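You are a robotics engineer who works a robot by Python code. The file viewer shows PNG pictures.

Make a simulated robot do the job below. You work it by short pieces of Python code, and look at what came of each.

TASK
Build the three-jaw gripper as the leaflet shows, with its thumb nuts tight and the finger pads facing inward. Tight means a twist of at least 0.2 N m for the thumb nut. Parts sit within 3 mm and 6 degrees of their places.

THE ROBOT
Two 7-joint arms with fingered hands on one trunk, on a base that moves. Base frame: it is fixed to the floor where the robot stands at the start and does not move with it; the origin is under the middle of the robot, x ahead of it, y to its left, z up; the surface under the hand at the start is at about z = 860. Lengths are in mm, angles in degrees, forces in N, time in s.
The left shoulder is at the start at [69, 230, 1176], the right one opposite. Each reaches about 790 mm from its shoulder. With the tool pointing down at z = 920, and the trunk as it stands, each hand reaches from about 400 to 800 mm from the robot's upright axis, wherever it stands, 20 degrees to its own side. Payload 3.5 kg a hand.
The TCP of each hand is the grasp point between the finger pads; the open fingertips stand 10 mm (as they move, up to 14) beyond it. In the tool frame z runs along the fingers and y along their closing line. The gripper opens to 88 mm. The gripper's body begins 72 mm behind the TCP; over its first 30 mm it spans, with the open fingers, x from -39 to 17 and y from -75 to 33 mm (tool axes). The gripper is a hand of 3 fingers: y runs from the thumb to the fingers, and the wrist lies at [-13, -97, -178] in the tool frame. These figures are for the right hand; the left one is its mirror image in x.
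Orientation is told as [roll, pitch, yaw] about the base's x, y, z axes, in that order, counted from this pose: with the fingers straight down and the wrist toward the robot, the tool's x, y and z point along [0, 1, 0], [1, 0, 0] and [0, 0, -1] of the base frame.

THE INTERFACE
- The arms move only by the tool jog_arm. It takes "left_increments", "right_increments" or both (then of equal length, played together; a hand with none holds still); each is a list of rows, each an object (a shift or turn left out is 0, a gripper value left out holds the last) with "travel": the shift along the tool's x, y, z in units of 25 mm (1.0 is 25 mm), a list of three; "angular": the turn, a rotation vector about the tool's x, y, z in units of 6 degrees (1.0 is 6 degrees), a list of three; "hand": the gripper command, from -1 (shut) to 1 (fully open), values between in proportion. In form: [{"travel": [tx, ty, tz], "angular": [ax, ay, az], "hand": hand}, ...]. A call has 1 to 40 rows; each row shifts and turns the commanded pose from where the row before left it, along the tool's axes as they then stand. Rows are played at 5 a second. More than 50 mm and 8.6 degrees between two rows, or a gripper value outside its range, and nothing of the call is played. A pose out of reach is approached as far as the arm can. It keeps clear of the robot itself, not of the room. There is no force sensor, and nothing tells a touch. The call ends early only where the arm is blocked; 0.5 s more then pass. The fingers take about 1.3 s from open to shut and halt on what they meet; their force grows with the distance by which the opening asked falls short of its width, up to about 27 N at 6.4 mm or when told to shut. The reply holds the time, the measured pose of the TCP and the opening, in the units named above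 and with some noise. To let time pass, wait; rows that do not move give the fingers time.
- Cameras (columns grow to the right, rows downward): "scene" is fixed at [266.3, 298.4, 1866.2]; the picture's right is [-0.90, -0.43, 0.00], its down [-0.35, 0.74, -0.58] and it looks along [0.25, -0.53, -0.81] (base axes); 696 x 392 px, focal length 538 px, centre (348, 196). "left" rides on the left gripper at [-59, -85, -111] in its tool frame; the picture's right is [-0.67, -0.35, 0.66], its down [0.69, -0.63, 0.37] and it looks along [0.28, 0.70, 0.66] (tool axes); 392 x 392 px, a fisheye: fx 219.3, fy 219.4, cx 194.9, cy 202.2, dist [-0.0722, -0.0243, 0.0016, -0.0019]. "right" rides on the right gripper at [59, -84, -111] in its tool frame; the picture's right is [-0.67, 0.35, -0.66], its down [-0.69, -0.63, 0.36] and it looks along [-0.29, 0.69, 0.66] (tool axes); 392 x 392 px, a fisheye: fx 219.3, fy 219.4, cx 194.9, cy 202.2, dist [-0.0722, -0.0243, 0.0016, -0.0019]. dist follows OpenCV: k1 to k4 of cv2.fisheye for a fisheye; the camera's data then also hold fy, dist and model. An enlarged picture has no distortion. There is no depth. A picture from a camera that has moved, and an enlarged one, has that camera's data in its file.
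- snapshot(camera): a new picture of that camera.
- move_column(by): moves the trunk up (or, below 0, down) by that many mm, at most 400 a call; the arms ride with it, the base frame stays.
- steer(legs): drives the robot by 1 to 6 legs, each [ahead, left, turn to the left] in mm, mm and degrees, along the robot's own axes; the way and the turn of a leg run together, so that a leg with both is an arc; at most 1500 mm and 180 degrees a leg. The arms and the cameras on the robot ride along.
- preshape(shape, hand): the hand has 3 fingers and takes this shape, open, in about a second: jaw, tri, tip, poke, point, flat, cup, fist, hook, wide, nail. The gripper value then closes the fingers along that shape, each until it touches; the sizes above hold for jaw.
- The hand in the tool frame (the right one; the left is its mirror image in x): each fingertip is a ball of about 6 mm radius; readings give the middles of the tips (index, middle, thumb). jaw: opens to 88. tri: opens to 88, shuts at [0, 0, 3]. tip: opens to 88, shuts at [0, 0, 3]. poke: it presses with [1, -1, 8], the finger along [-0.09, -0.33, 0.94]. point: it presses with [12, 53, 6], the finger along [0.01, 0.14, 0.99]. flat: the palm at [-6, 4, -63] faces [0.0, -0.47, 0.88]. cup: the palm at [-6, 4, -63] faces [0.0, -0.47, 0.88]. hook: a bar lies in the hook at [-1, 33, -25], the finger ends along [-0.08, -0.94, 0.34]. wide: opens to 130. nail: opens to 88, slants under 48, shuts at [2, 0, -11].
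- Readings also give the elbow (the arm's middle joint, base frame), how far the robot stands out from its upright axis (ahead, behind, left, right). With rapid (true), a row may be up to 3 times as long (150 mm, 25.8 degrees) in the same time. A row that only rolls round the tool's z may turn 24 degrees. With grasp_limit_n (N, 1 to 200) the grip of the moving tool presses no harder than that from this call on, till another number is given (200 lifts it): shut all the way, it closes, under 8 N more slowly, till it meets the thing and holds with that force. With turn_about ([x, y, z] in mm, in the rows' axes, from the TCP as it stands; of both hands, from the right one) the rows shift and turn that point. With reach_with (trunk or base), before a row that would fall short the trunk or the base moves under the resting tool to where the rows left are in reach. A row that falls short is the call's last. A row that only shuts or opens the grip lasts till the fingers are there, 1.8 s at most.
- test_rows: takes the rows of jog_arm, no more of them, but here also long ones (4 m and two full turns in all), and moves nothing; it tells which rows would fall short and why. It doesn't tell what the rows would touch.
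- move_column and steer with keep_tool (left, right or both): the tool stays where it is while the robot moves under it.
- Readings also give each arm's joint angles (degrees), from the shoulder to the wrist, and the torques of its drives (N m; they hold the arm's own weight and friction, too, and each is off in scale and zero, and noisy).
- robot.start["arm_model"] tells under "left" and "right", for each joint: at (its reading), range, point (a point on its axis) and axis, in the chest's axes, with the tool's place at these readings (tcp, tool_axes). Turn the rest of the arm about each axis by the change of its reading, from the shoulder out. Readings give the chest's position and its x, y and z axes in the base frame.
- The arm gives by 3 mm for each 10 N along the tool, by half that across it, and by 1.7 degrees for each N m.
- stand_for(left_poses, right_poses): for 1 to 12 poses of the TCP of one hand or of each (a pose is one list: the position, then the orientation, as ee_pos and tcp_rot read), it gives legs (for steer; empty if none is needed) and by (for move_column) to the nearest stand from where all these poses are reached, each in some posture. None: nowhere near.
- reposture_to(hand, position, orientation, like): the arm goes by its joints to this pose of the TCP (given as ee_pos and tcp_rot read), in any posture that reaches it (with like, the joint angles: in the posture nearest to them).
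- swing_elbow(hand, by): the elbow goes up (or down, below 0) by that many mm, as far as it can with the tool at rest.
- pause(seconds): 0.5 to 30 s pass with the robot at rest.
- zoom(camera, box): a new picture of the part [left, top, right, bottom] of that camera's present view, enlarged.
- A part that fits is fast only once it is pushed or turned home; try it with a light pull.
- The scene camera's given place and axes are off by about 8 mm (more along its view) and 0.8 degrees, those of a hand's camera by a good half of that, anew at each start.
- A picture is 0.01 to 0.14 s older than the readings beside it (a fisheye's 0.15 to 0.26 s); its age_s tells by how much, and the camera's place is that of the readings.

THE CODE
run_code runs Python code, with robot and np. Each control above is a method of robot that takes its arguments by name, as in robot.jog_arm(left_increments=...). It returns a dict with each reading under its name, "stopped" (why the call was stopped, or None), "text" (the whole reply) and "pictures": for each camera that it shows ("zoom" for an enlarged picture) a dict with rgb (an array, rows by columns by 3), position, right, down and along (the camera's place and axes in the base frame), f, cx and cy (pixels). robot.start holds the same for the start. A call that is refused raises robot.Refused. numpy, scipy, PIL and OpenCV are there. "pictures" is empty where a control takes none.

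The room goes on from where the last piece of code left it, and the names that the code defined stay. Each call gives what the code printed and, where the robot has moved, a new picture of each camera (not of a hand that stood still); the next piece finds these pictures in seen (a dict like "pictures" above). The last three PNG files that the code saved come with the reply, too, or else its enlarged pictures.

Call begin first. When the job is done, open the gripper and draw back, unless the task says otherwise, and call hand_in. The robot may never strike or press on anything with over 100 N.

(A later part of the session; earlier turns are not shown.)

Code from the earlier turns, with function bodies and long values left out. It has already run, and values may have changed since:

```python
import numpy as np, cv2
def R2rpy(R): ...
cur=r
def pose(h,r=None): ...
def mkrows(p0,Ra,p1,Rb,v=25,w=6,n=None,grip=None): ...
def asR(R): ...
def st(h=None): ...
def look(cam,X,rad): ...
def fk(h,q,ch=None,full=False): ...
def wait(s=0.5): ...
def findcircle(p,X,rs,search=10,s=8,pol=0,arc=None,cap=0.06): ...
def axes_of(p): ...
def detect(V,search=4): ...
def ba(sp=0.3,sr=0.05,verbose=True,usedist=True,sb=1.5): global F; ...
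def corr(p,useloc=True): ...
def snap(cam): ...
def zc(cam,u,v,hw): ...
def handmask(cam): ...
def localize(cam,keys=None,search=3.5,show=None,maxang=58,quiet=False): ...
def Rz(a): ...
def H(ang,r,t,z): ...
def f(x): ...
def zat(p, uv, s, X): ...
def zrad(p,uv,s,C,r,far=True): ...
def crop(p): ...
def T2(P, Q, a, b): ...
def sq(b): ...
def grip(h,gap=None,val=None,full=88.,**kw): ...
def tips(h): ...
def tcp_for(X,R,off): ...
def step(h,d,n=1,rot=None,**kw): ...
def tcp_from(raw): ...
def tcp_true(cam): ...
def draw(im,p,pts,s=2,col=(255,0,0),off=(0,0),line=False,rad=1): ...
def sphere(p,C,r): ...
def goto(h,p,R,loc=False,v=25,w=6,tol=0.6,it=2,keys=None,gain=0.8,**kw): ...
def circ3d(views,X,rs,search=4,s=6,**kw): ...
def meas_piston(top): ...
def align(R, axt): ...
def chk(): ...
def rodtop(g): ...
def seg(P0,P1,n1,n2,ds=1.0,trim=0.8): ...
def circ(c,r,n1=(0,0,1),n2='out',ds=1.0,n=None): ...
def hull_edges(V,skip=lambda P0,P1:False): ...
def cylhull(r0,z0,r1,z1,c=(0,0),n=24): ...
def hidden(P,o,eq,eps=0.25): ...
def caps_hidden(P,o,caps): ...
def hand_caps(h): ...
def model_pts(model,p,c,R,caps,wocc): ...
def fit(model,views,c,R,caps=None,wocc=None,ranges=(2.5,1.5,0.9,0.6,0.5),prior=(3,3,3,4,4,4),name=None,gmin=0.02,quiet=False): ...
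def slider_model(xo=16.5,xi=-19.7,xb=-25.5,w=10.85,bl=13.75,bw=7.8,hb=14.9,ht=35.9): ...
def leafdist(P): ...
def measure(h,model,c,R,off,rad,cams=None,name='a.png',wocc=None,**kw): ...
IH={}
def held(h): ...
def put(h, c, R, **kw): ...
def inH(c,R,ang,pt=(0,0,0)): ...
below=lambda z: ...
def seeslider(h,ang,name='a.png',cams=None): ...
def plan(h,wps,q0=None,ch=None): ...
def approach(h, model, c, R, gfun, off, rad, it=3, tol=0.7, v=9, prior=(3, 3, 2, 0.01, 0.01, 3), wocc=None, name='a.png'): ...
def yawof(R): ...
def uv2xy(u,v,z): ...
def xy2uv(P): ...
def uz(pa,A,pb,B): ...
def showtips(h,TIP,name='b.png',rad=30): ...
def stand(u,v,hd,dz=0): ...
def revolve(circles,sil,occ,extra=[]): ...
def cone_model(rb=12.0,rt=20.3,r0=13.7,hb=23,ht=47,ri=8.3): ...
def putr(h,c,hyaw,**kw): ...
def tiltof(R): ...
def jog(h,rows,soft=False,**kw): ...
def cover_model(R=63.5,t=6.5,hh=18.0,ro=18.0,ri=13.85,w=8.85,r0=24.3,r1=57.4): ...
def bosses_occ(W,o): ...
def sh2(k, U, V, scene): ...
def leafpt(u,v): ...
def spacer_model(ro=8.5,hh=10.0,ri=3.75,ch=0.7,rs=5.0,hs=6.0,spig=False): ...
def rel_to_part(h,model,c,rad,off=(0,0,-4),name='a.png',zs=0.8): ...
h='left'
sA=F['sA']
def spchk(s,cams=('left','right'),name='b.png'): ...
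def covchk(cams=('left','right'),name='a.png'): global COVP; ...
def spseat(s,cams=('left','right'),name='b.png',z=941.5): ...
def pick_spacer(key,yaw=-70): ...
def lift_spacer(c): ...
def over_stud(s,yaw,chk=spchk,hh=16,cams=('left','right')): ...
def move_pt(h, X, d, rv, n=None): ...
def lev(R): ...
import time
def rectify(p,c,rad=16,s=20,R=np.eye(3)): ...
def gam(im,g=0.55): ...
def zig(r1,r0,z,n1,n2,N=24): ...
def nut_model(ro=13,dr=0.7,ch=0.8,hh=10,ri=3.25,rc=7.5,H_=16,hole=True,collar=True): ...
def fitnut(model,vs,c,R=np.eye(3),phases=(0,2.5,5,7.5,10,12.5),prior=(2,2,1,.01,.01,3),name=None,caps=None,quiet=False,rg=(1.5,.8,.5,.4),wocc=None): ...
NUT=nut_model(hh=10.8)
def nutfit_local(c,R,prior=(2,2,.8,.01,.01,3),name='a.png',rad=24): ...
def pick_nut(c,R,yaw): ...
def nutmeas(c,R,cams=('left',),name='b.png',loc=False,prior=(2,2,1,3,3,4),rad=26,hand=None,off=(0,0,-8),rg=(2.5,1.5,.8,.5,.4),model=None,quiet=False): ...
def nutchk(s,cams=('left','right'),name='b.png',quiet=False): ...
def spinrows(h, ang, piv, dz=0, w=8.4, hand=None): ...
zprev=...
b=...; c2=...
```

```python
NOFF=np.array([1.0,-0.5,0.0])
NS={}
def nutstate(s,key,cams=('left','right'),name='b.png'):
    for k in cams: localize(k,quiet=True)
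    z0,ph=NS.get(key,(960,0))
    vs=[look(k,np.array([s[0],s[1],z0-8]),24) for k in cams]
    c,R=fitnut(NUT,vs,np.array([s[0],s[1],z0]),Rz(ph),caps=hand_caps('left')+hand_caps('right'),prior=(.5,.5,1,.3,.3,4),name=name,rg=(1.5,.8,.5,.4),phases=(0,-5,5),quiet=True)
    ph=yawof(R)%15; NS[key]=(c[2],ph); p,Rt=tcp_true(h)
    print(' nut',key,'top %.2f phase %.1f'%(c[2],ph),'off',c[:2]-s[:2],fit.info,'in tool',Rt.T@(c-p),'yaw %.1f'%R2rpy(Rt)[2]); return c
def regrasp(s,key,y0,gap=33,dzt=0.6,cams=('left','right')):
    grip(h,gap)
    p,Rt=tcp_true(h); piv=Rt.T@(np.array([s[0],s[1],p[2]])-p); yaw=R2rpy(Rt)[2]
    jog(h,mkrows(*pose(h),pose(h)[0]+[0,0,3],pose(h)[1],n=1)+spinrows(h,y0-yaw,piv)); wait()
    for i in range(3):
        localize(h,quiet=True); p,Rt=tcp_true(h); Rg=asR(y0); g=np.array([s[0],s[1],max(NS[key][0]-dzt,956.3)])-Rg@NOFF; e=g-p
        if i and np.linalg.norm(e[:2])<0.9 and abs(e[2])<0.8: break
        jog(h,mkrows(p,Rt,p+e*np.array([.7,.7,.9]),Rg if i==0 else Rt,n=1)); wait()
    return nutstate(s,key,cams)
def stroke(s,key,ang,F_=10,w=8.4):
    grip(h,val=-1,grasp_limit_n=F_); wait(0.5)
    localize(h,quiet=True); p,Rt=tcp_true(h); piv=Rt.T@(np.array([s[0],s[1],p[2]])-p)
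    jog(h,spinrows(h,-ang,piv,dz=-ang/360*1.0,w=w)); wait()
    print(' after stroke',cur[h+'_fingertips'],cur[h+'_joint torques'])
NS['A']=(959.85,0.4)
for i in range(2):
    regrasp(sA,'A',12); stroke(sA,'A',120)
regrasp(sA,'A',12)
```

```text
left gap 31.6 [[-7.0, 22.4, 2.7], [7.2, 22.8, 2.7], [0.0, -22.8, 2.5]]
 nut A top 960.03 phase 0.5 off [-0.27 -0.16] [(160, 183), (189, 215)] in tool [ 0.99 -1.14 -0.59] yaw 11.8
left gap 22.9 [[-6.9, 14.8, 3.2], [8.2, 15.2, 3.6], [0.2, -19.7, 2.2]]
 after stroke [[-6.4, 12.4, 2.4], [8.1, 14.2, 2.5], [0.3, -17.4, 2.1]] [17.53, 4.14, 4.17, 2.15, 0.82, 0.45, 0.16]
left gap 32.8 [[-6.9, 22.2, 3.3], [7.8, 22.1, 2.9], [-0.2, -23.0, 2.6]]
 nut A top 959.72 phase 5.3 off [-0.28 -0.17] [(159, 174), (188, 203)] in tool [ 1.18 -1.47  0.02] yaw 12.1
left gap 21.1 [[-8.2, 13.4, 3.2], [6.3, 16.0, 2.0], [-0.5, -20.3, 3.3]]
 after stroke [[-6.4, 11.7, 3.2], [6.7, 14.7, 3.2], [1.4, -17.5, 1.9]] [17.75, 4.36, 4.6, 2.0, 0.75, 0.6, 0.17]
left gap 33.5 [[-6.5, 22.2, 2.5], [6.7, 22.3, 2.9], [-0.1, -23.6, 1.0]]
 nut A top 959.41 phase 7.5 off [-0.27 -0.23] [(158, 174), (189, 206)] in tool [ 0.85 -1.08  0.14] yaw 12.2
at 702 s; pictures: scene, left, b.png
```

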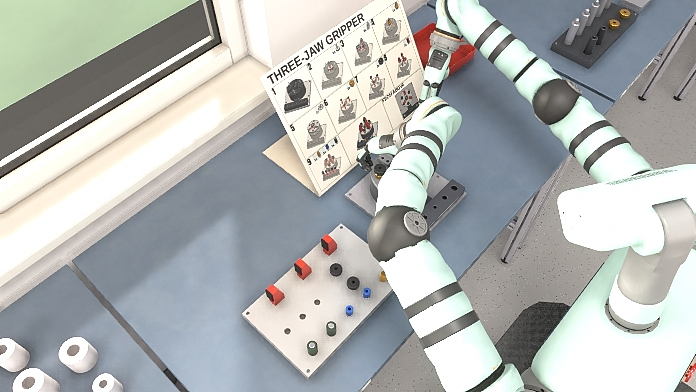

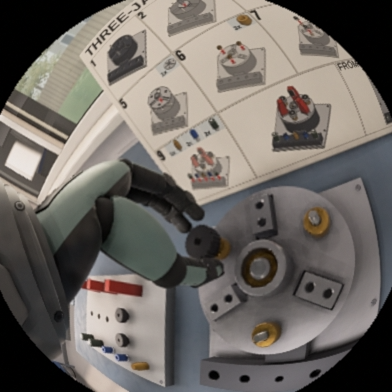

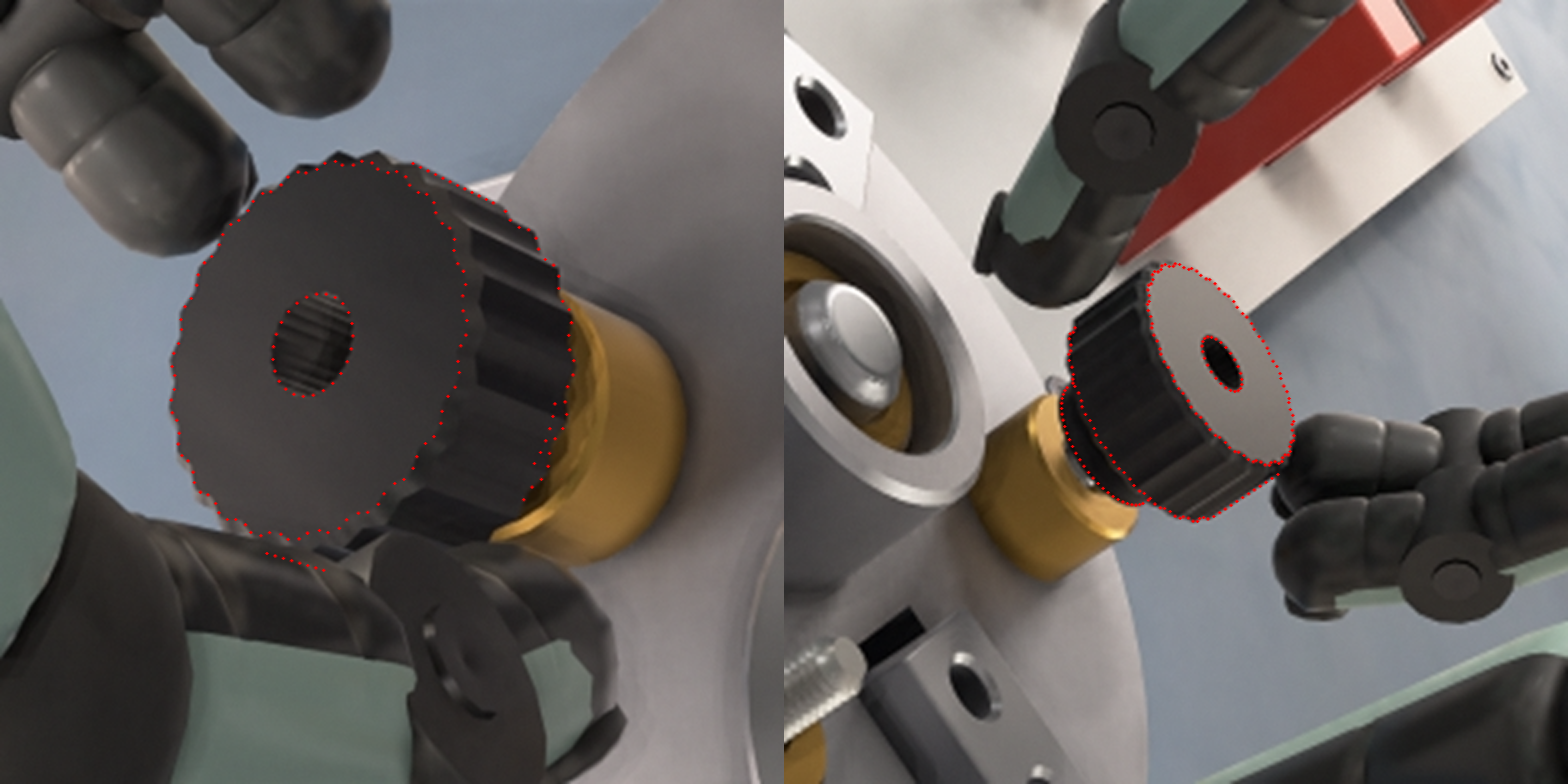

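```python
NOFF=np.array([1.0,0.0,0.0])
t0=time.time()
for i in range(7):
    stroke(sA,'A',120); regrasp(sA,'A',12,dzt=1.4)
    if NS['A'][0]<957.0: break
print(time.time()-t0)
```

```text
left gap 20.9 [[-6.8, 15.0, 2.1], [7.5, 14.9, 3.0], [-0.8, -17.7, 2.2]]
 after stroke [[-6.2, 14.2, 2.7], [8.0, 15.3, 2.6], [0.8, -16.5, 2.0]] [17.64, 4.36, 4.38, 2.02, 0.74, 0.53, 0.18]
left gap 33.6 [[-6.8, 20.6, 2.6], [6.3, 22.8, 3.2], [0.1, -24.2, 1.6]]
 nut A top 959.01 phase 14.3 off [-0.25 -0.09] [(156, 177), (184, 205)] in tool [ 1.18 -0.99 -0.76] yaw 11.8
left gap 20.1 [[-8.3, 14.7, 4.3], [7.4, 15.5, 2.9], [0.7, -18.5, 1.4]]
 after stroke [[-7.6, 12.7, 3.2], [8.0, 14.6, 3.4], [1.4, -18.4, 2.3]] [16.79, 4.25, 3.99, 1.28, 0.7, 0.03, 0.16]
left gap 31.9 [[-8.9, 21.5, 3.9], [7.7, 22.1, 2.8], [0.4, -23.5, 1.9]]
 nut A top 958.74 phase 3.0 off [-0.25 -0.23] [(162, 185), (198, 218)] in tool [ 0.73  0.6  -1.07] yaw 12.1
left gap 19.0 [[-7.4, 14.6, 3.5], [7.8, 16.0, 3.0], [-0.1, -15.7, 2.0]]
 after stroke [[-7.3, 13.7, 4.7], [8.1, 16.6, 3.2], [0.6, -16.4, 2.8]] [17.22, 5.46, 4.2, 0.68, 0.37, 0.21, 0.13]
left gap 29.7 [[-7.9, 23.0, 3.7], [7.2, 22.1, 2.5], [0.0, -23.6, 3.3]]
 nut A top 958.38 phase 3.2 off [-0.25 -0.13] [(159, 182), (189, 212)] in tool [ 0.71 -0.43 -0.44] yaw 12.0
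left gap 16.6 [[-7.8, 14.2, 3.1], [8.0, 15.9, 1.8], [-0.4, -16.0, 3.3]]
 after stroke [[-7.9, 12.9, 4.2], [7.7, 14.9, 3.1], [-0.4, -16.0, 3.3]] [17.29, 3.45, 4.61, 1.67, 0.93, 0.44, 0.16]
left gap 29.9 [[-6.7, 22.2, 4.4], [7.4, 21.7, 2.5], [0.6, -22.2, 3.0]]
 nut A top 958.03 phase 5.3 off [-0.24 -0.12] [(154, 178), (192, 204)] in tool [ 1.15 -0.96 -0.65] yaw 11.9
left gap 18.1 [[-6.9, 15.7, 3.3], [7.4, 15.2, 3.3], [-0.1, -15.9, 3.0]]
 after stroke [[-6.5, 15.0, 3.5], [7.0, 16.2, 3.6], [-0.1, -15.9, 3.0]] [18.23, 5.08, 4.73, 0.79, 0.46, 0.48, 0.12]
left gap 31.6 [[-8.0, 22.4, 2.8], [7.0, 23.1, 3.2], [-0.7, -23.8, 3.2]]
 nut A top 957.72 phase 5.2 off [-0.24 -0.17] [(157, 184), (197, 208)] in tool [ 1.45 -0.79 -1.17] yaw 12.1
left gap 16.4 [[-8.0, 13.6, 4.4], [8.3, 14.5, 4.5], [0.6, -16.6, 3.7]]
 after stroke [[-6.8, 12.7, 2.8], [8.3, 14.5, 4.5], [1.2, -15.8, 2.9]] [16.65, 4.06, 4.14, 1.4, 0.78, 0.24, 0.16]
left gap 33.7 [[-8.4, 22.2, 3.4], [8.2, 23.2, 3.0], [0.1, -22.7, 1.9]]
 nut A top 957.48 phase 5.0 off [-0.23 -0.3 ] [(155, 179), (186, 208)] in tool [ 0.65 -0.4  -1.53] yaw 12.2
left gap 21.4 [[-7.5, 14.9, 3.2], [7.9, 16.0, 2.4], [0.0, -17.1, 2.2]]
 after stroke [[-7.8, 12.8, 2.9], [7.4, 13.9, 3.1], [0.0, -17.1, 2.2]] [18.18, 5.08, 4.72, 1.09, 0.64, 0.52, 0.14]
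left gap 33.3 [[-6.1, 22.6, 3.4], [8.0, 23.2, 2.7], [-0.1, -24.2, 2.9]]
 nut A top 957.08 phase 7.4 off [-0.24 -0.18] [(162, 186), (196, 215)] in tool [ 0.28 -0.52 -1.71] yaw 11.9
671.507399559021
at 793 s; pictures: scene, left, b.png
```

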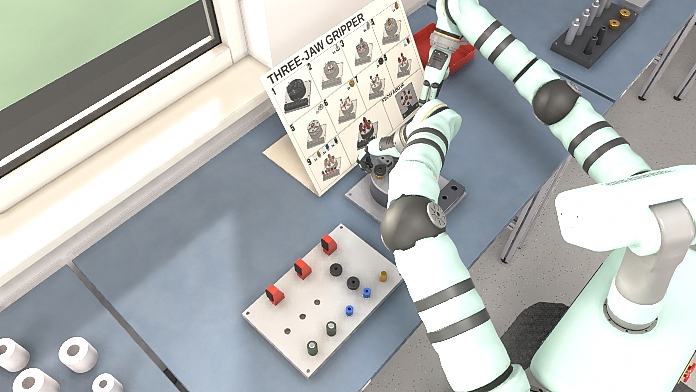

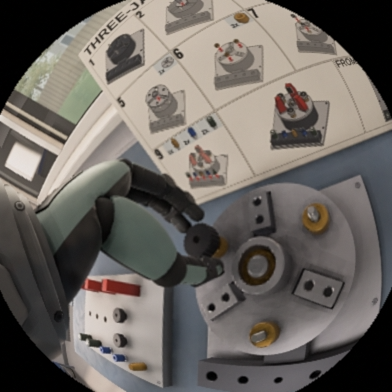

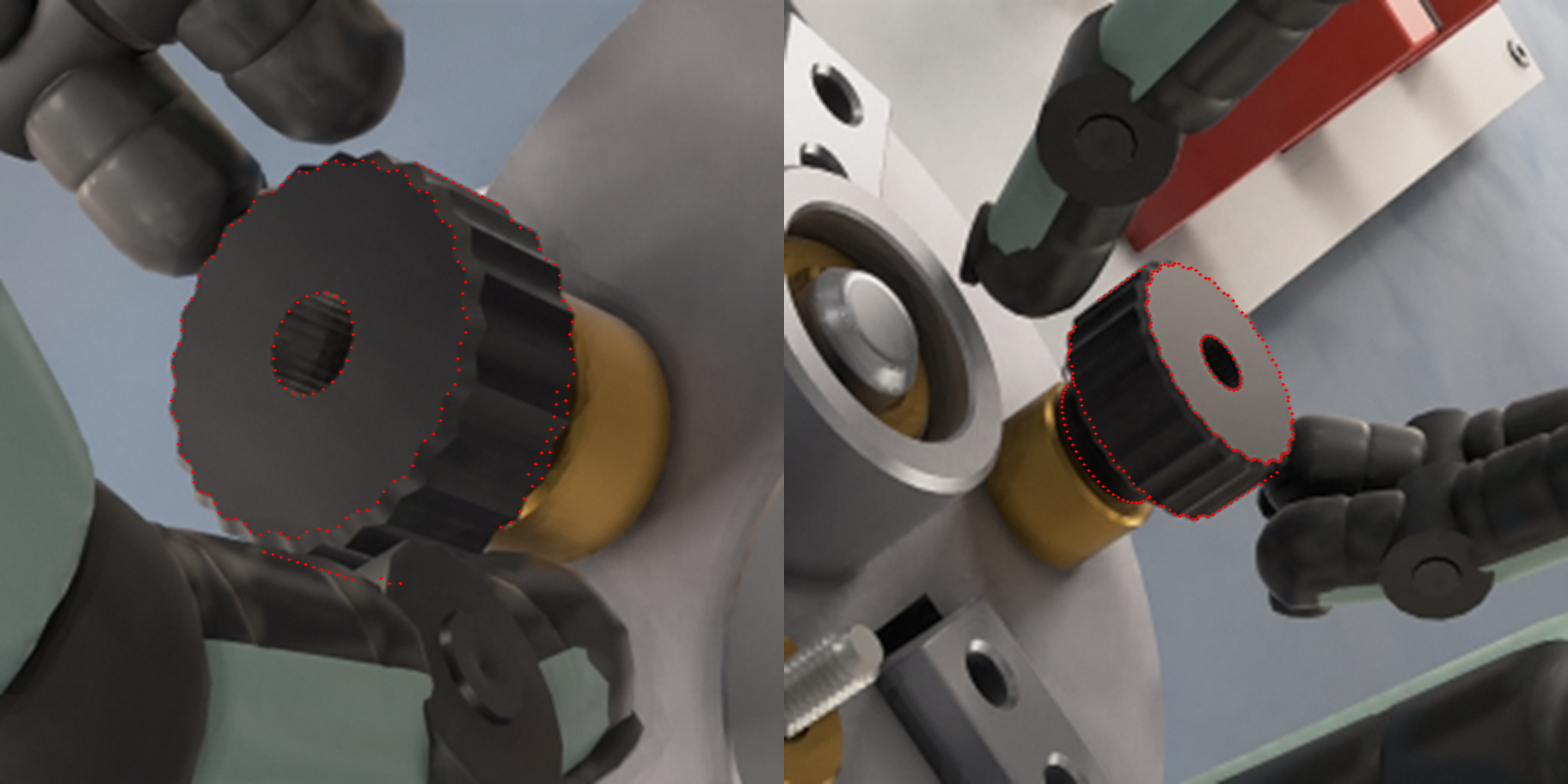

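```python
st(h)
def toolphase(s,key,name=None):
    z0,ph=NS[key]; c=np.array([s[0],s[1],z0])
    v=look(h,c-[0,0,5],22)
    c,R=fitnut(NUT,[v],c,Rz(ph),caps=hand_caps(h),prior=(1.5,1.5,1,.01,.01,4),name=name,rg=(2,1.2,.8,.5,.4),phases=(0,-5,5),quiet=True)
    p,Rt=tcp_true(h); ph=yawof(R)%15; NS[key]=(z0,ph); return ph,R2rpy(Rt)[2],Rt.T@(c-p),fit.info
def avgtau(n=4):
    T=[]
    for i in range(n): wait(0.5); T.append(cur[h+'_joint torques'])
    return np.mean(T,0)
def inc_turn(s,key,d,n,dz=0,name='a.png',ntau=1):
    ph0,y0,it,_=toolphase(s,key); print('   start phase %.1f yaw %.1f'%(ph0,y0),it,cur[h+'_joint torques'])
    piv=it*[1,1,0]
    for i in range(n):
        jog(h,spinrows(h,-d,piv,dz=dz,w=5)); T=avgtau(ntau)
        ph,y,it,inf=toolphase(s,key,name=name)
        dy=y-y0; dn=(ph-ph0+7.5)%15-7.5; slip=(ph-ph0-dy+7.5)%15-7.5
        print('   yaw %.1f phase %.1f | nut moved(mod15) %.1f slip(mod15) %.1f'%(y,ph,dn,slip),'tool',it,inf,'tau',T[4:],'gap',cur[h+'_finger_gap']); ph0,y0=ph,y
grip(h,val=-1,grasp_limit_n=10); wait(0.5)
t0=time.time()
inc_turn(sA,'A',20,6,dz=-0.05); print(time.time()-t0)
```

```text
left [526.7, -383.2, 954.5] [-0.3, -0.1, 12.0] gap 33.2 q [130.8, 14.6, -107.0, 65.9, 119.4, -92.6, 133.2] elb [363.2, -120.4, 1209.4] chest [19.9, -152.6, 1079.4]
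left gap 20.2 [[-7.1, 14.8, 2.8], [8.0, 15.0, 3.2], [0.2, -15.7, 1.9]]
   start phase 7.6 yaw 12.0 [-0.07 -0.59 -2.7 ] [15.56, 7.33, 3.36, -3.94, -0.36, -0.15, 0.11]
   yaw -7.7 phase 3.5 | nut moved(mod15) -4.1 slip(mod15) 0.6 tool [ 0.49 -0.96 -2.18] [(110, 127)] tau [-0.14  0.3   0.17] gap 19.6
   yaw -28.0 phase 14.3 | nut moved(mod15) -4.1 slip(mod15) 1.2 tool [ 0.61 -1.4  -1.96] [(107, 120)] tau [-0.3   0.72  0.21] gap 19.6
   yaw -48.0 phase 9.6 | nut moved(mod15) -4.8 slip(mod15) 0.2 tool [ 0.77 -2.07 -2.03] [(115, 118)] tau [0.19 0.89 0.2 ] gap 18.3
   yaw -68.1 phase 4.7 | nut moved(mod15) -4.9 slip(mod15) 0.3 tool [ 0.92 -2.32 -1.62] [(110, 120)] tau [0.26 1.26 0.2 ] gap 18.1
   yaw -87.9 phase 0.6 | nut moved(mod15) -4.1 slip(mod15) 0.7 tool [ 0.85 -2.47 -1.31] [(110, 121)] tau [0.62 1.15 0.17] gap 17.7
   yaw -108.0 phase 9.5 | nut moved(mod15) -6.1 slip(mod15) -1.0 tool [ 0.2  -2.62 -1.63] [(114, 126)] tau [0.52 1.35 0.02] gap 18.3
30.661957025527954
at 804 s; pictures: scene, left, a.png
```

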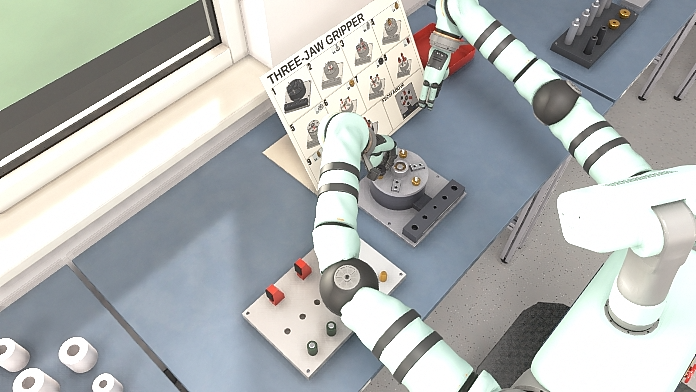

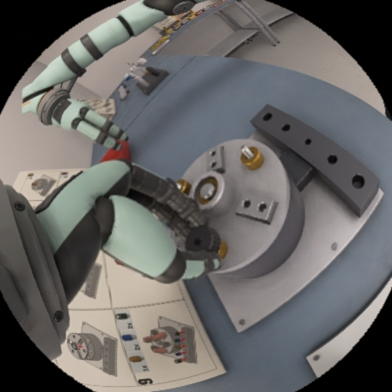

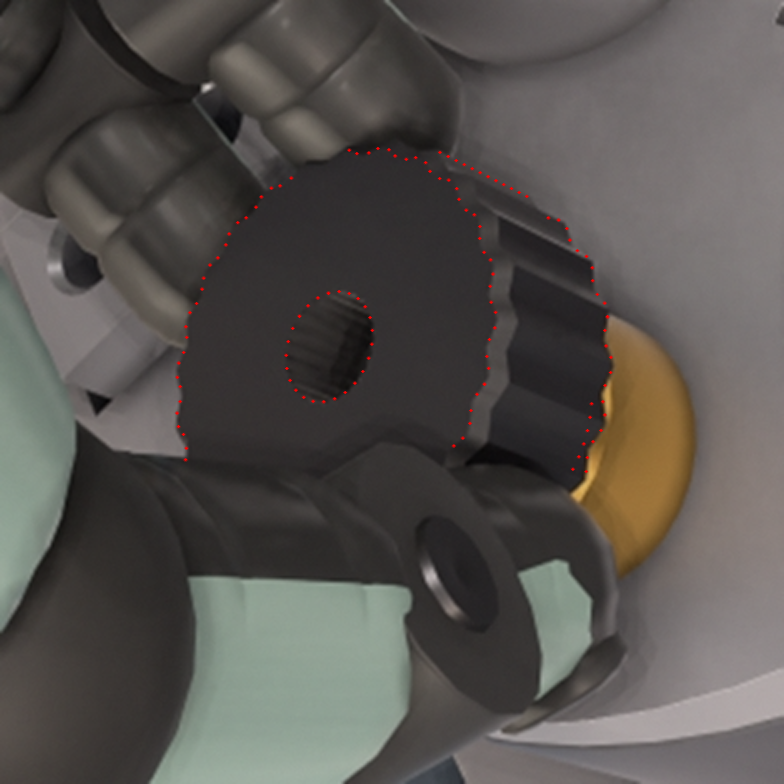

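```python
print([j['range'] for j in robot.start['arm_model']['left']['joints']] if 'joints' in robot.start['arm_model']['left'] else robot.start['arm_model']['left'].keys())
regrasp(sA,'A',8,dzt=1.0)
grip(h,val=-1,grasp_limit_n=10); wait(0.5)
inc_turn(sA,'A',20,5,dz=-0.05)
```

```text
dict_keys(['at', 'range', 'point', 'axis', 'slides', 'tcp', 'tool_axes'])
left gap 34.1 [[-6.8, 22.5, 2.5], [7.8, 21.2, 3.0], [-0.1, -23.6, 0.6]]
 nut A top 956.59 phase 9.3 off [-0.15 -0.07] [(158, 179), (190, 220)] in tool [ 1.41 -0.25  0.15] yaw 7.9
left gap 19.3 [[-7.8, 13.7, 2.4], [6.7, 15.5, 3.9], [0.6, -17.0, 2.1]]
   start phase 9.5 yaw 7.9 [ 1.16 -1.12 -0.81] [15.26, 7.04, 3.61, -2.96, -0.01, -0.05, 0.07]
   yaw -11.9 phase 8.4 | nut moved(mod15) -1.1 slip(mod15) 3.7 tool [ 0.88 -1.6  -1.06] [(107, 118)] tau [-0.17 -0.22  0.05] gap 19.8
   yaw -31.6 phase 2.4 | nut moved(mod15) -6.0 slip(mod15) -1.3 tool [ 1.26 -1.57 -0.76] [(114, 126)] tau [-0.37 -0.16  0.08] gap 20.0
   yaw -51.7 phase 12.4 | nut moved(mod15) -5.0 slip(mod15) 0.0 tool [ 1.77 -1.15 -0.22] [(116, 124)] tau [-0.29  0.    0.07] gap 20.0
   yaw -71.7 phase 9.9 | nut moved(mod15) -2.4 slip(mod15) 2.6 tool [ 1.45 -1.1  -0.39] [(111, 120)] tau [-0.26  0.1   0.01] gap 19.9
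   yaw -91.9 phase 4.6 | nut moved(mod15) -5.3 slip(mod15) -0.1 tool [ 2.04 -0.96 -0.3 ] [(100, 112)] tau [0.   0.28 0.09] gap 19.8
at 823 s; pictures: scene, left, b.png, a.png
```

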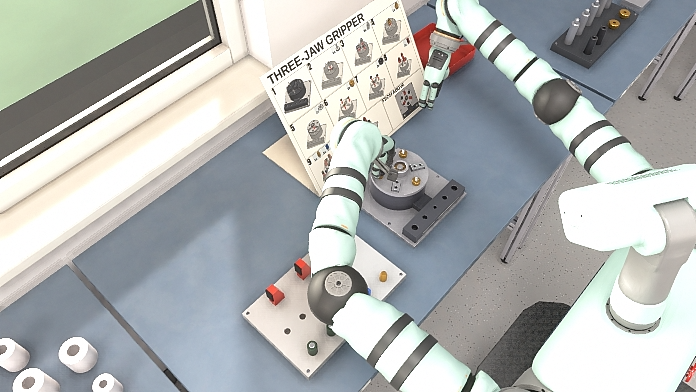

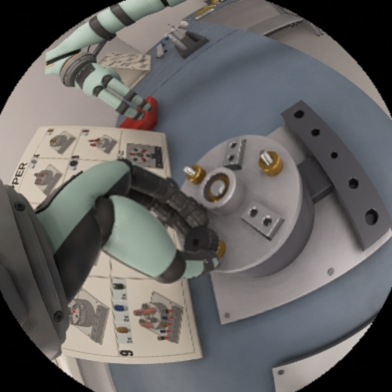

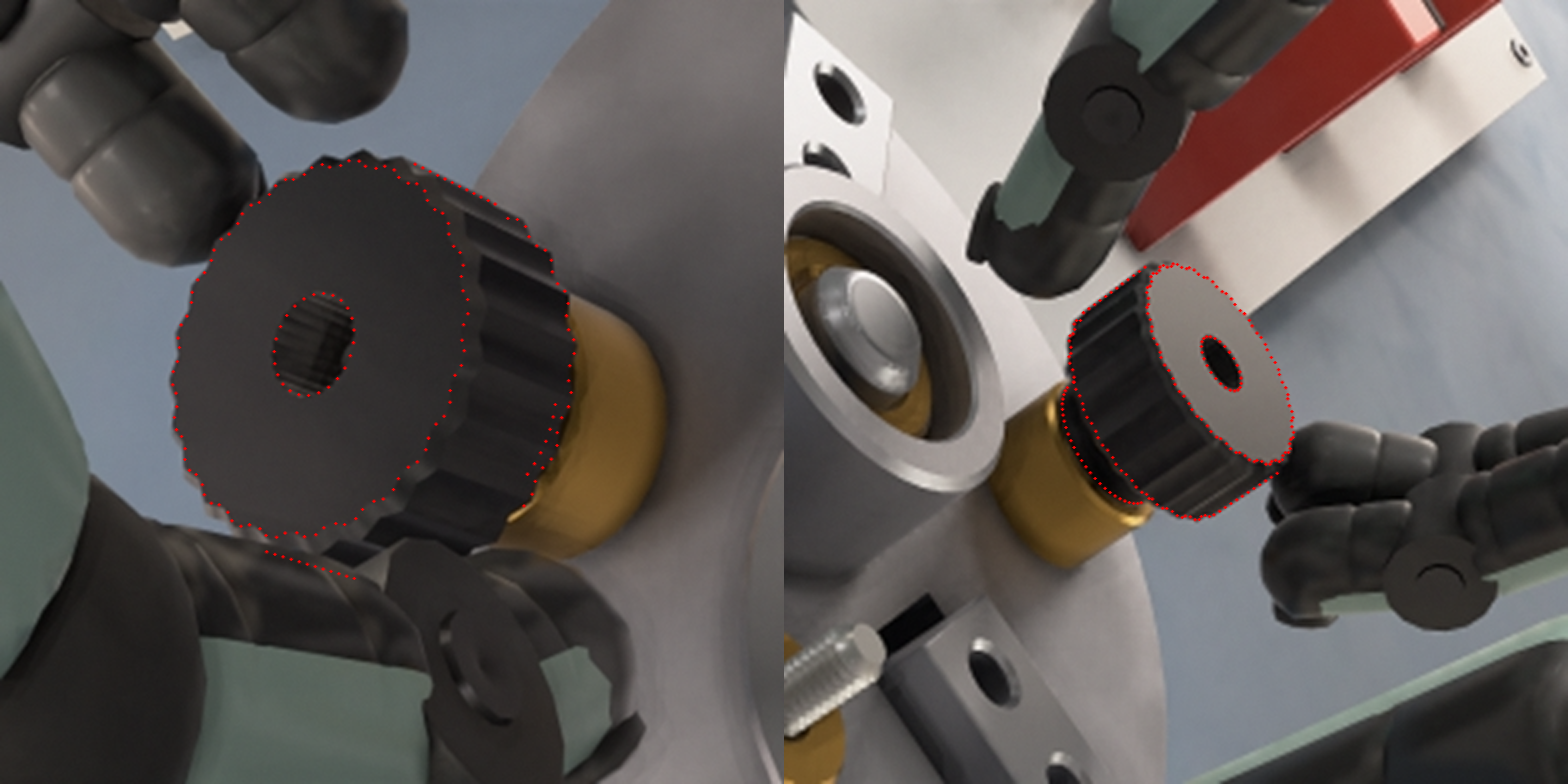

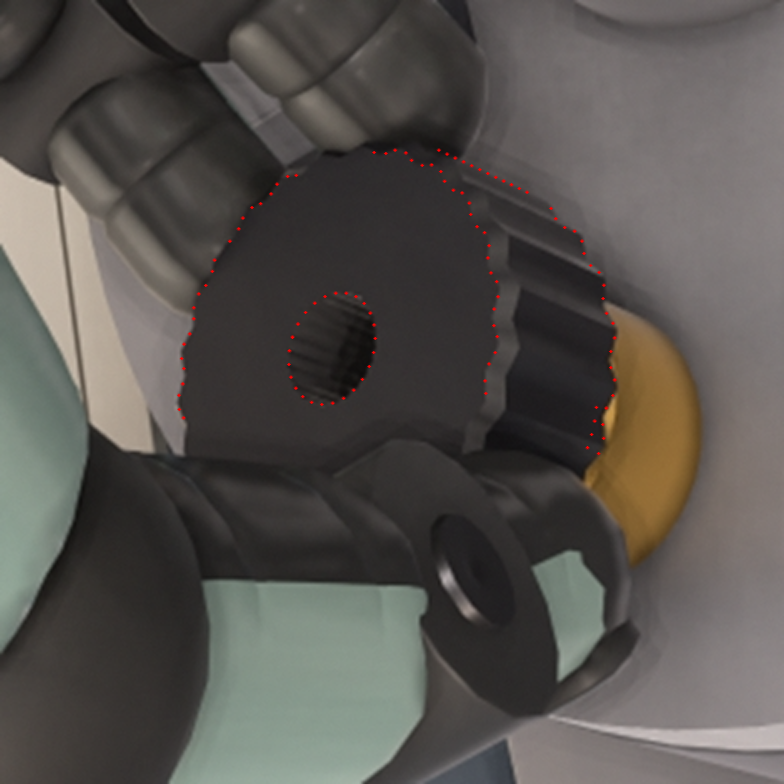

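```python
regrasp(sA,'A',8,dzt=1.0)
grip(h,val=-1,grasp_limit_n=10); wait(0.5)
inc_turn(sA,'A',20,5,dz=-0.05)
```

```text
left gap 32.1 [[-7.8, 22.1, 3.2], [7.5, 22.4, 2.9], [-0.3, -22.9, 2.2]]
 nut A top 956.34 phase 4.3 off [-0.1  -0.02] [(155, 179), (198, 218)] in tool [0.89 0.47 0.15] yaw 8.0
left gap 18.1 [[-6.2, 15.3, 3.8], [7.5, 15.5, 4.2], [-0.6, -16.0, 2.3]]
   start phase 4.3 yaw 8.1 [ 0.37 -0.69 -0.52] [15.42, 6.12, 3.83, -2.96, 0.06, 0.12, 0.1]
   yaw -12.1 phase 2.5 | nut moved(mod15) -1.9 slip(mod15) 3.3 tool [ 0.04 -0.6  -0.16] [(96, 106)] tau [0.06 0.25 0.07] gap 18.2
   yaw -32.2 phase 11.4 | nut moved(mod15) -6.1 slip(mod15) -1.0 tool [ 0.99 -1.19 -0.27] [(115, 123)] tau [0.26 0.62 0.13] gap 16.7
   yaw -51.8 phase 11.8 | nut moved(mod15) 0.5 slip(mod15) 5.1 tool [ 0.88 -1.45  0.24] [(110, 116)] tau [0.27 0.5  0.14] gap 16.6
   yaw -71.8 phase 13.3 | nut moved(mod15) 1.5 slip(mod15) 6.5 tool [ 1.23 -1.59  0.15] [(101, 114)] tau [0.2  0.49 0.1 ] gap 17.3
   yaw -91.7 phase 12.9 | nut moved(mod15) -0.4 slip(mod15) 4.5 tool [ 2.16 -2.05 -0.65] [(82, 97)] tau [0.3  0.55 0.01] gap 18.2
at 842 s; pictures: scene, b.png, a.png
```

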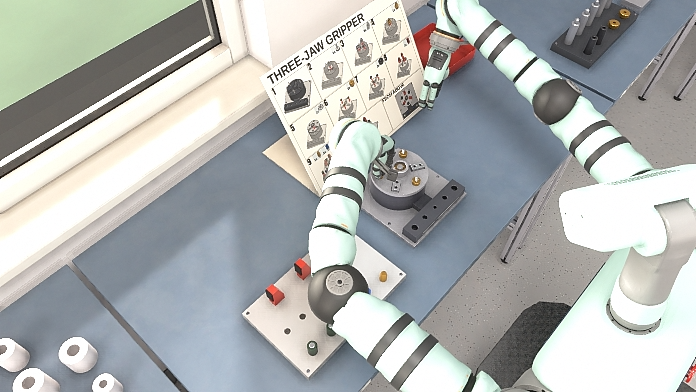

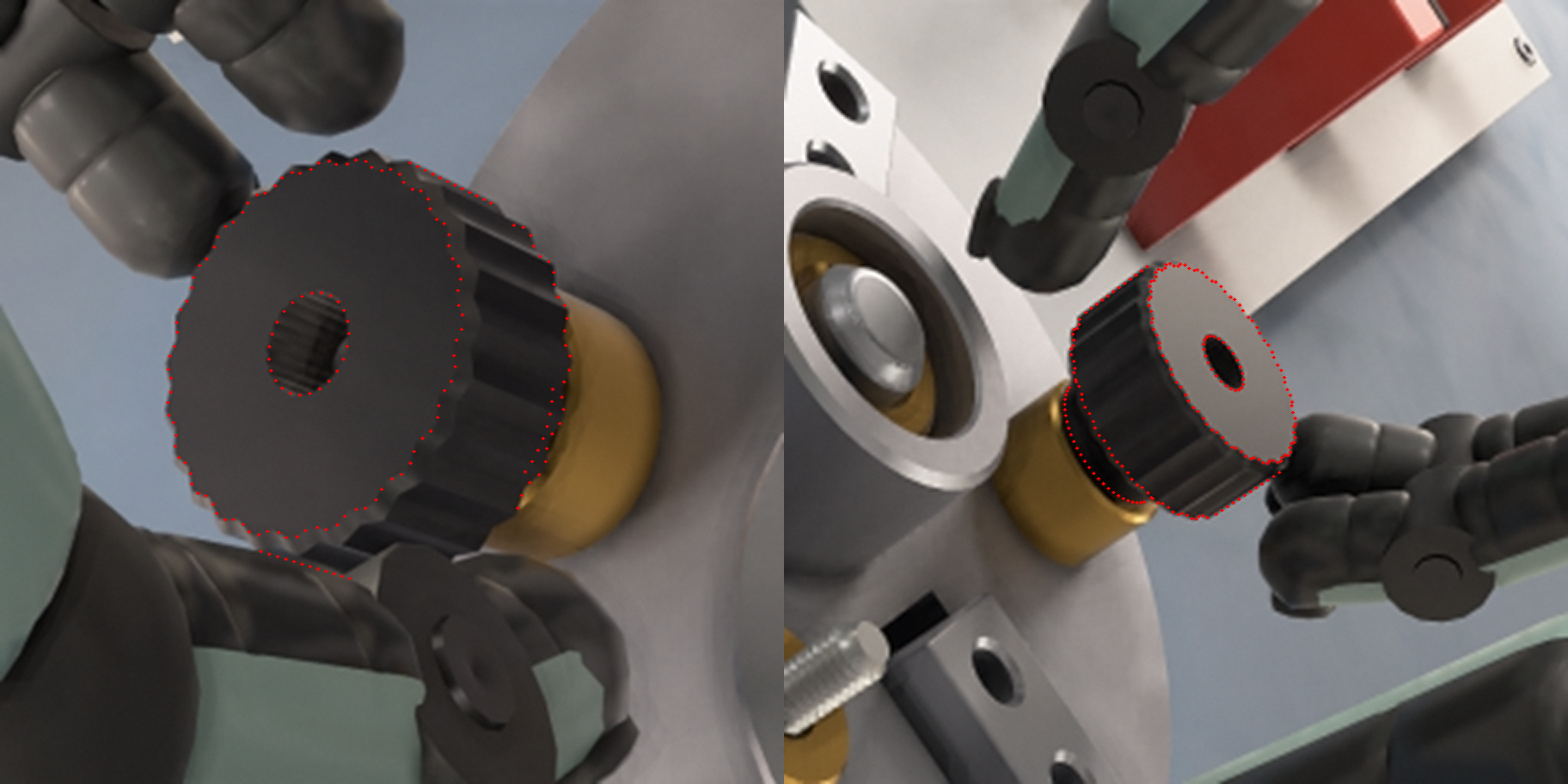

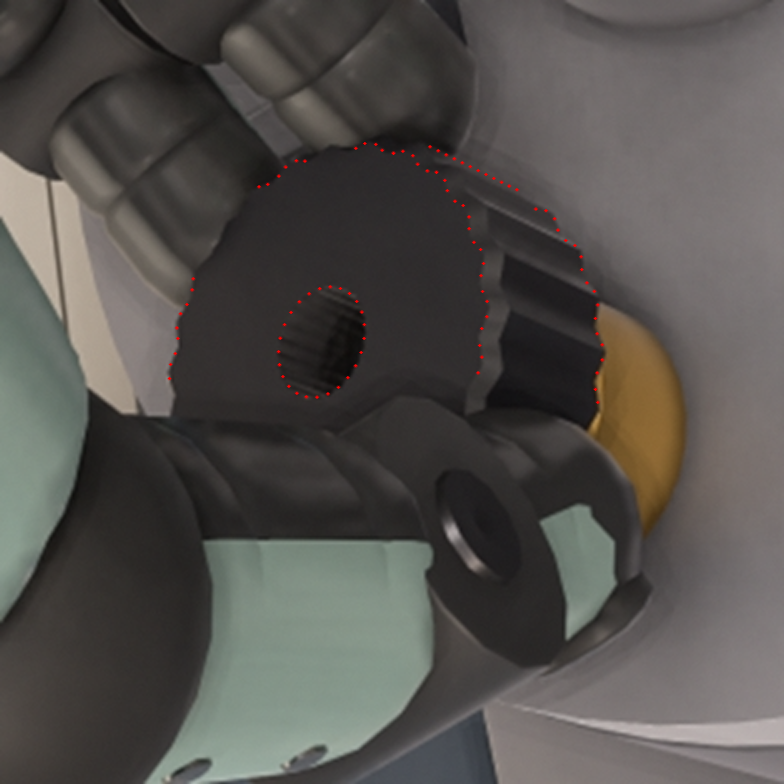

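```python
def regrasp(s,key,y0,gap=33,dzt=0.6,cams=('left','right'),zmin=956.3,name='b.png'):
    grip(h,gap)
    p,Rt=tcp_true(h); piv=Rt.T@(np.array([s[0],s[1],p[2]])-p); yaw=R2rpy(Rt)[2]
    up_=max(1,958.5-p[2])
    jog(h,mkrows(*pose(h),pose(h)[0]+[0,0,up_],pose(h)[1],n=1)+(spinrows(h,y0-yaw,piv) if abs(y0-yaw)>1 else [])); wait()
    for i in range(4):
        localize(h,quiet=True); p,Rt=tcp_true(h); Rg=asR(y0); g=np.array([s[0],s[1],max(NS[key][0]-dzt,zmin)])-Rg@NOFF; e=g-p
        if i and np.linalg.norm(e[:2])<0.9 and abs(e[2])<0.8: break
        jog(h,mkrows(p,Rt,p+e*np.array([.7,.7,.9]),Rg if i==0 else Rt,n=1)); wait()
    return nutstate(s,key,cams,name=name)
regrasp(sA,'A',-15,dzt=2.2,zmin=953)
T0=avgtau(3); print('open',T0)
grip(h,val=-1,grasp_limit_n=200); wait(1.0); tips(h)
inc_turn(sA,'A',5,8,ntau=3)
```

```text
left gap 31.7 [[-7.5, 21.9, 2.7], [7.8, 21.7, 3.5], [0.3, -23.2, 3.0]]
 nut A top 956.03 phase 13.7 off [-0.14  0.22] [(147, 184), (198, 219)] in tool [ 1.57 -0.43 -1.83] yaw -14.8
open [15.02  6.63  3.78 -3.21 -0.23 -0.07  0.1 ]
left gap 21.2 [[-7.8, 15.1, 3.1], [7.7, 16.5, 2.8], [0.1, -17.0, 1.6]]
left gap 18.5 [[-7.6, 14.5, 2.7], [7.9, 15.7, 3.0], [-1.6, -15.8, 1.9]]
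   start phase 13.4 yaw -14.9 [ 1.03 -0.84 -2.81] [15.06, 7.12, 3.53, -3.2, -0.22, -0.25, 0.06]
   yaw -19.7 phase 13.3 | nut moved(mod15) -0.0 slip(mod15) 4.8 tool [ 1.03 -0.27 -2.85] [(107, 118)] tau [-0.57 -0.06  0.06] gap 16.3
   yaw -24.7 phase 12.4 | nut moved(mod15) -1.0 slip(mod15) 4.0 tool [ 1.58 -0.62 -2.73] [(96, 107)] tau [-0.41 -0.27 -0.03] gap 16.3
   yaw -29.7 phase 7.9 | nut moved(mod15) -4.4 slip(mod15) 0.6 tool [ 2.8  -0.87 -2.83] [(78, 88)] tau [-0.78 -0.13 -0.02] gap 17.0
   yaw -34.6 phase 3.6 | nut moved(mod15) -4.3 slip(mod15) 0.6 tool [ 2.67 -0.76 -2.57] [(69, 81)] tau [-0.82 -0.38 -0.08] gap 16.9
   yaw -39.6 phase 14.0 | nut moved(mod15) -4.7 slip(mod15) 0.3 tool [ 2.41 -1.08 -3.06] [(85, 100)] tau [-0.83 -0.56 -0.14] gap 16.9
   yaw -44.7 phase 9.2 | nut moved(mod15) -4.7 slip(mod15) 0.4 tool [ 2.5  -0.94 -2.98] [(89, 99)] tau [-0.81 -0.55 -0.16] gap 16.9
   yaw -49.5 phase 5.1 | nut moved(mod15) -4.1 slip(mod15) 0.7 tool [ 4.1  -1.2  -2.89] [(106, 111)] tau [-1.04 -1.06 -0.26] gap 17.3
   yaw -54.3 phase 1.6 | nut moved(mod15) -3.5 slip(mod15) 1.2 tool [ 4.05 -1.15 -2.96] [(100, 109)] tau [-0.98 -0.85 -0.25] gap 17.3
at 869 s; pictures: scene, left, b.png, a.png
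```

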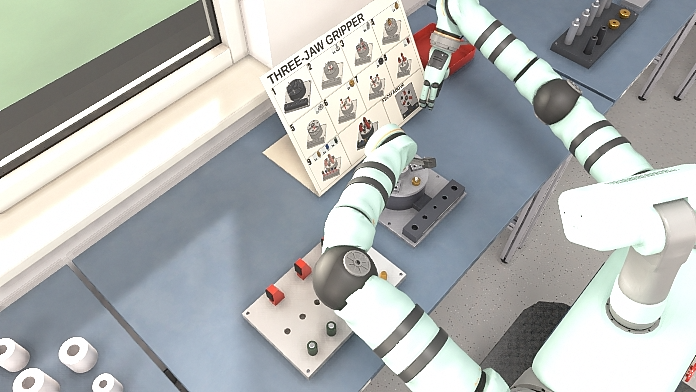

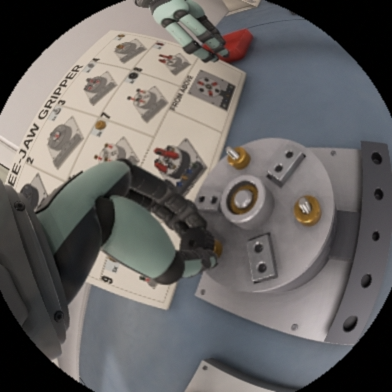

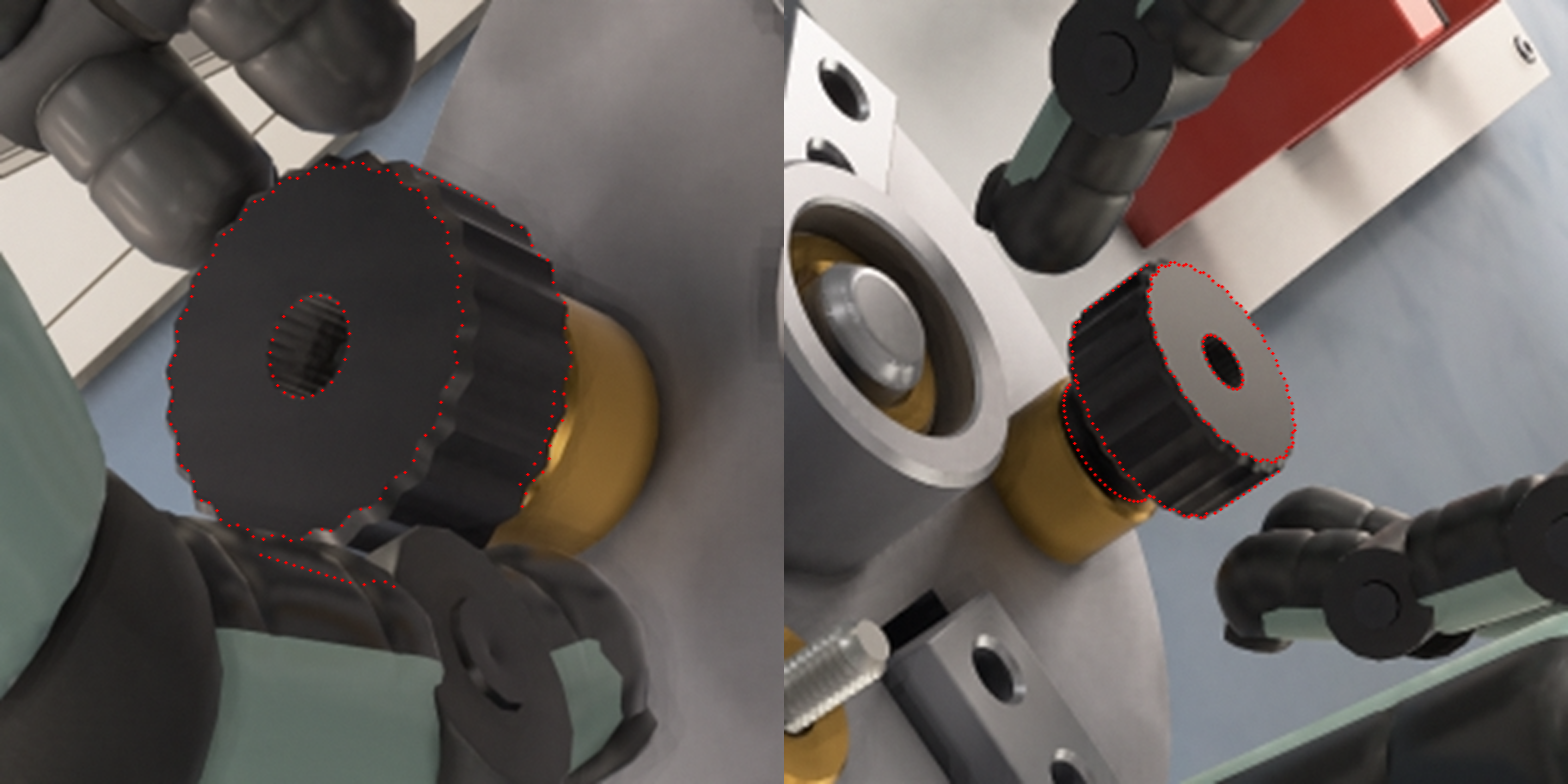

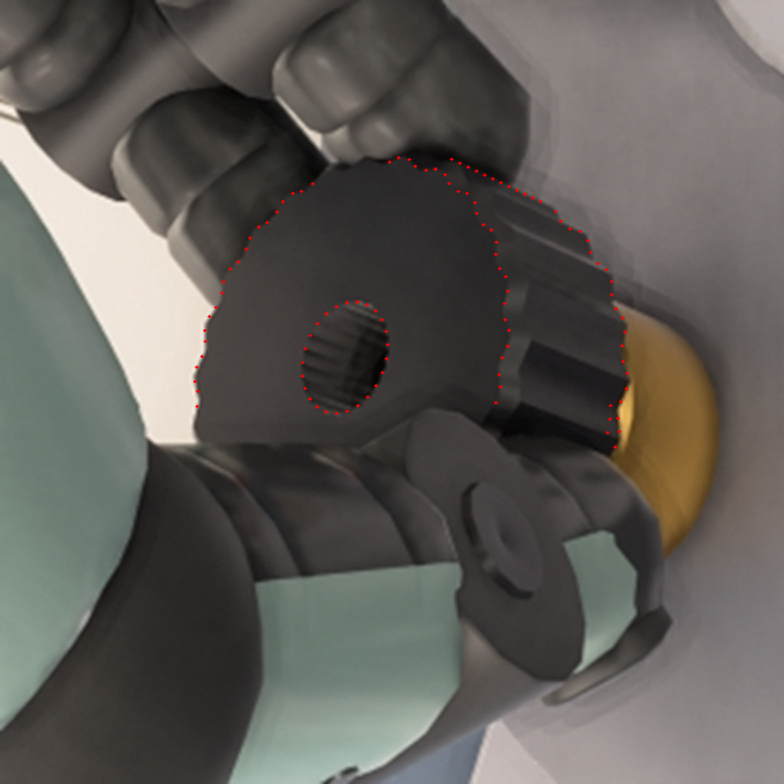

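```python
Tl=avgtau(6); ql=np.array(cur[h+'_joint angles']); print(Tl,cur[h+'_fingertips'])
print(cur[h+'_ee_pos'])
```

```text
[15.76  9.22  3.75 -4.12 -0.99 -0.84 -0.26] [[-4.4, 13.0, 1.1], [8.2, 15.1, 3.0], [1.7, -15.0, 1.4]]
[522.4, -385.6, 953.1]
at 872 s; pictures: scene
```

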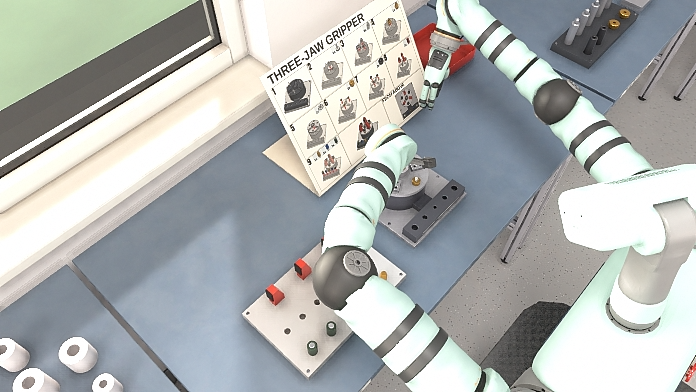

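```python
def wrench(q,dT,X=None,sig=(0.8,0.8,0.5,0.5,0.08,0.08,0.03),verbose=False):
    p,Rt,pts,axs=fk(h,q,full=True); X=p if X is None else X
    J=np.c_[np.cross(axs,(X-pts)/1000),axs]   # tau = J @ [F,M]
    if verbose: print(np.round(J,3))
    W=1/np.array(sig); pr=np.array([15,15,15,.15,.15,2.])
    A=np.vstack([J*W[:,None],np.diag(1/pr)]); x=np.linalg.lstsq(A,np.r_[dT*W,np.zeros(6)],rcond=None)[0]
    sd=np.sqrt(np.diag(np.linalg.inv(A.T@A))); return x,sd
grip(h,33); T0=avgtau(6); print(T0, Tl-T0)
x,sd=wrench(ql,Tl-T0,verbose=True); print(np.round(x,3),np.round(sd,3))
nutstate(sA,'A')
```

```text
left gap 34.9 [[-7.5, 23.7, 3.0], [7.4, 22.8, 3.3], [-0.2, -24.1, 2.1]]
[15.73  5.55  5.01 -1.98 -0.07  0.2   0.1 ] [ 0.03  3.68 -1.26 -2.14 -0.93 -1.05 -0.36]
[[-0.01 -0.16  0.51 -0.34 -0.89 -0.29]
 [ 0.43  0.31  0.2  -0.31 -0.18  0.93]
 [-0.15 -0.24  0.36 -0.95  0.14 -0.29]
 [-0.39 -0.02 -0.14  0.32  0.2  -0.93]
 [-0.16 -0.01 -0.04 -0.07  0.98  0.19]
 [-0.08 -0.16  0.06 -0.89  0.45 -0.04]
 [-0.02 -0.03  0.01 -0.35  0.49  0.8 ]]
[ 5.22  4.39  1.41  0.    0.01 -0.21] [0.88 1.17 1.21 0.14 0.13 0.09]
 nut A top 956.13 phase 2.7 off [-0.14 -0.08] [(152, 182), (145, 173)] in tool [ 1.86  0.48 -1.59] yaw -54.8
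at 877 s; pictures: scene, left, b.png
```

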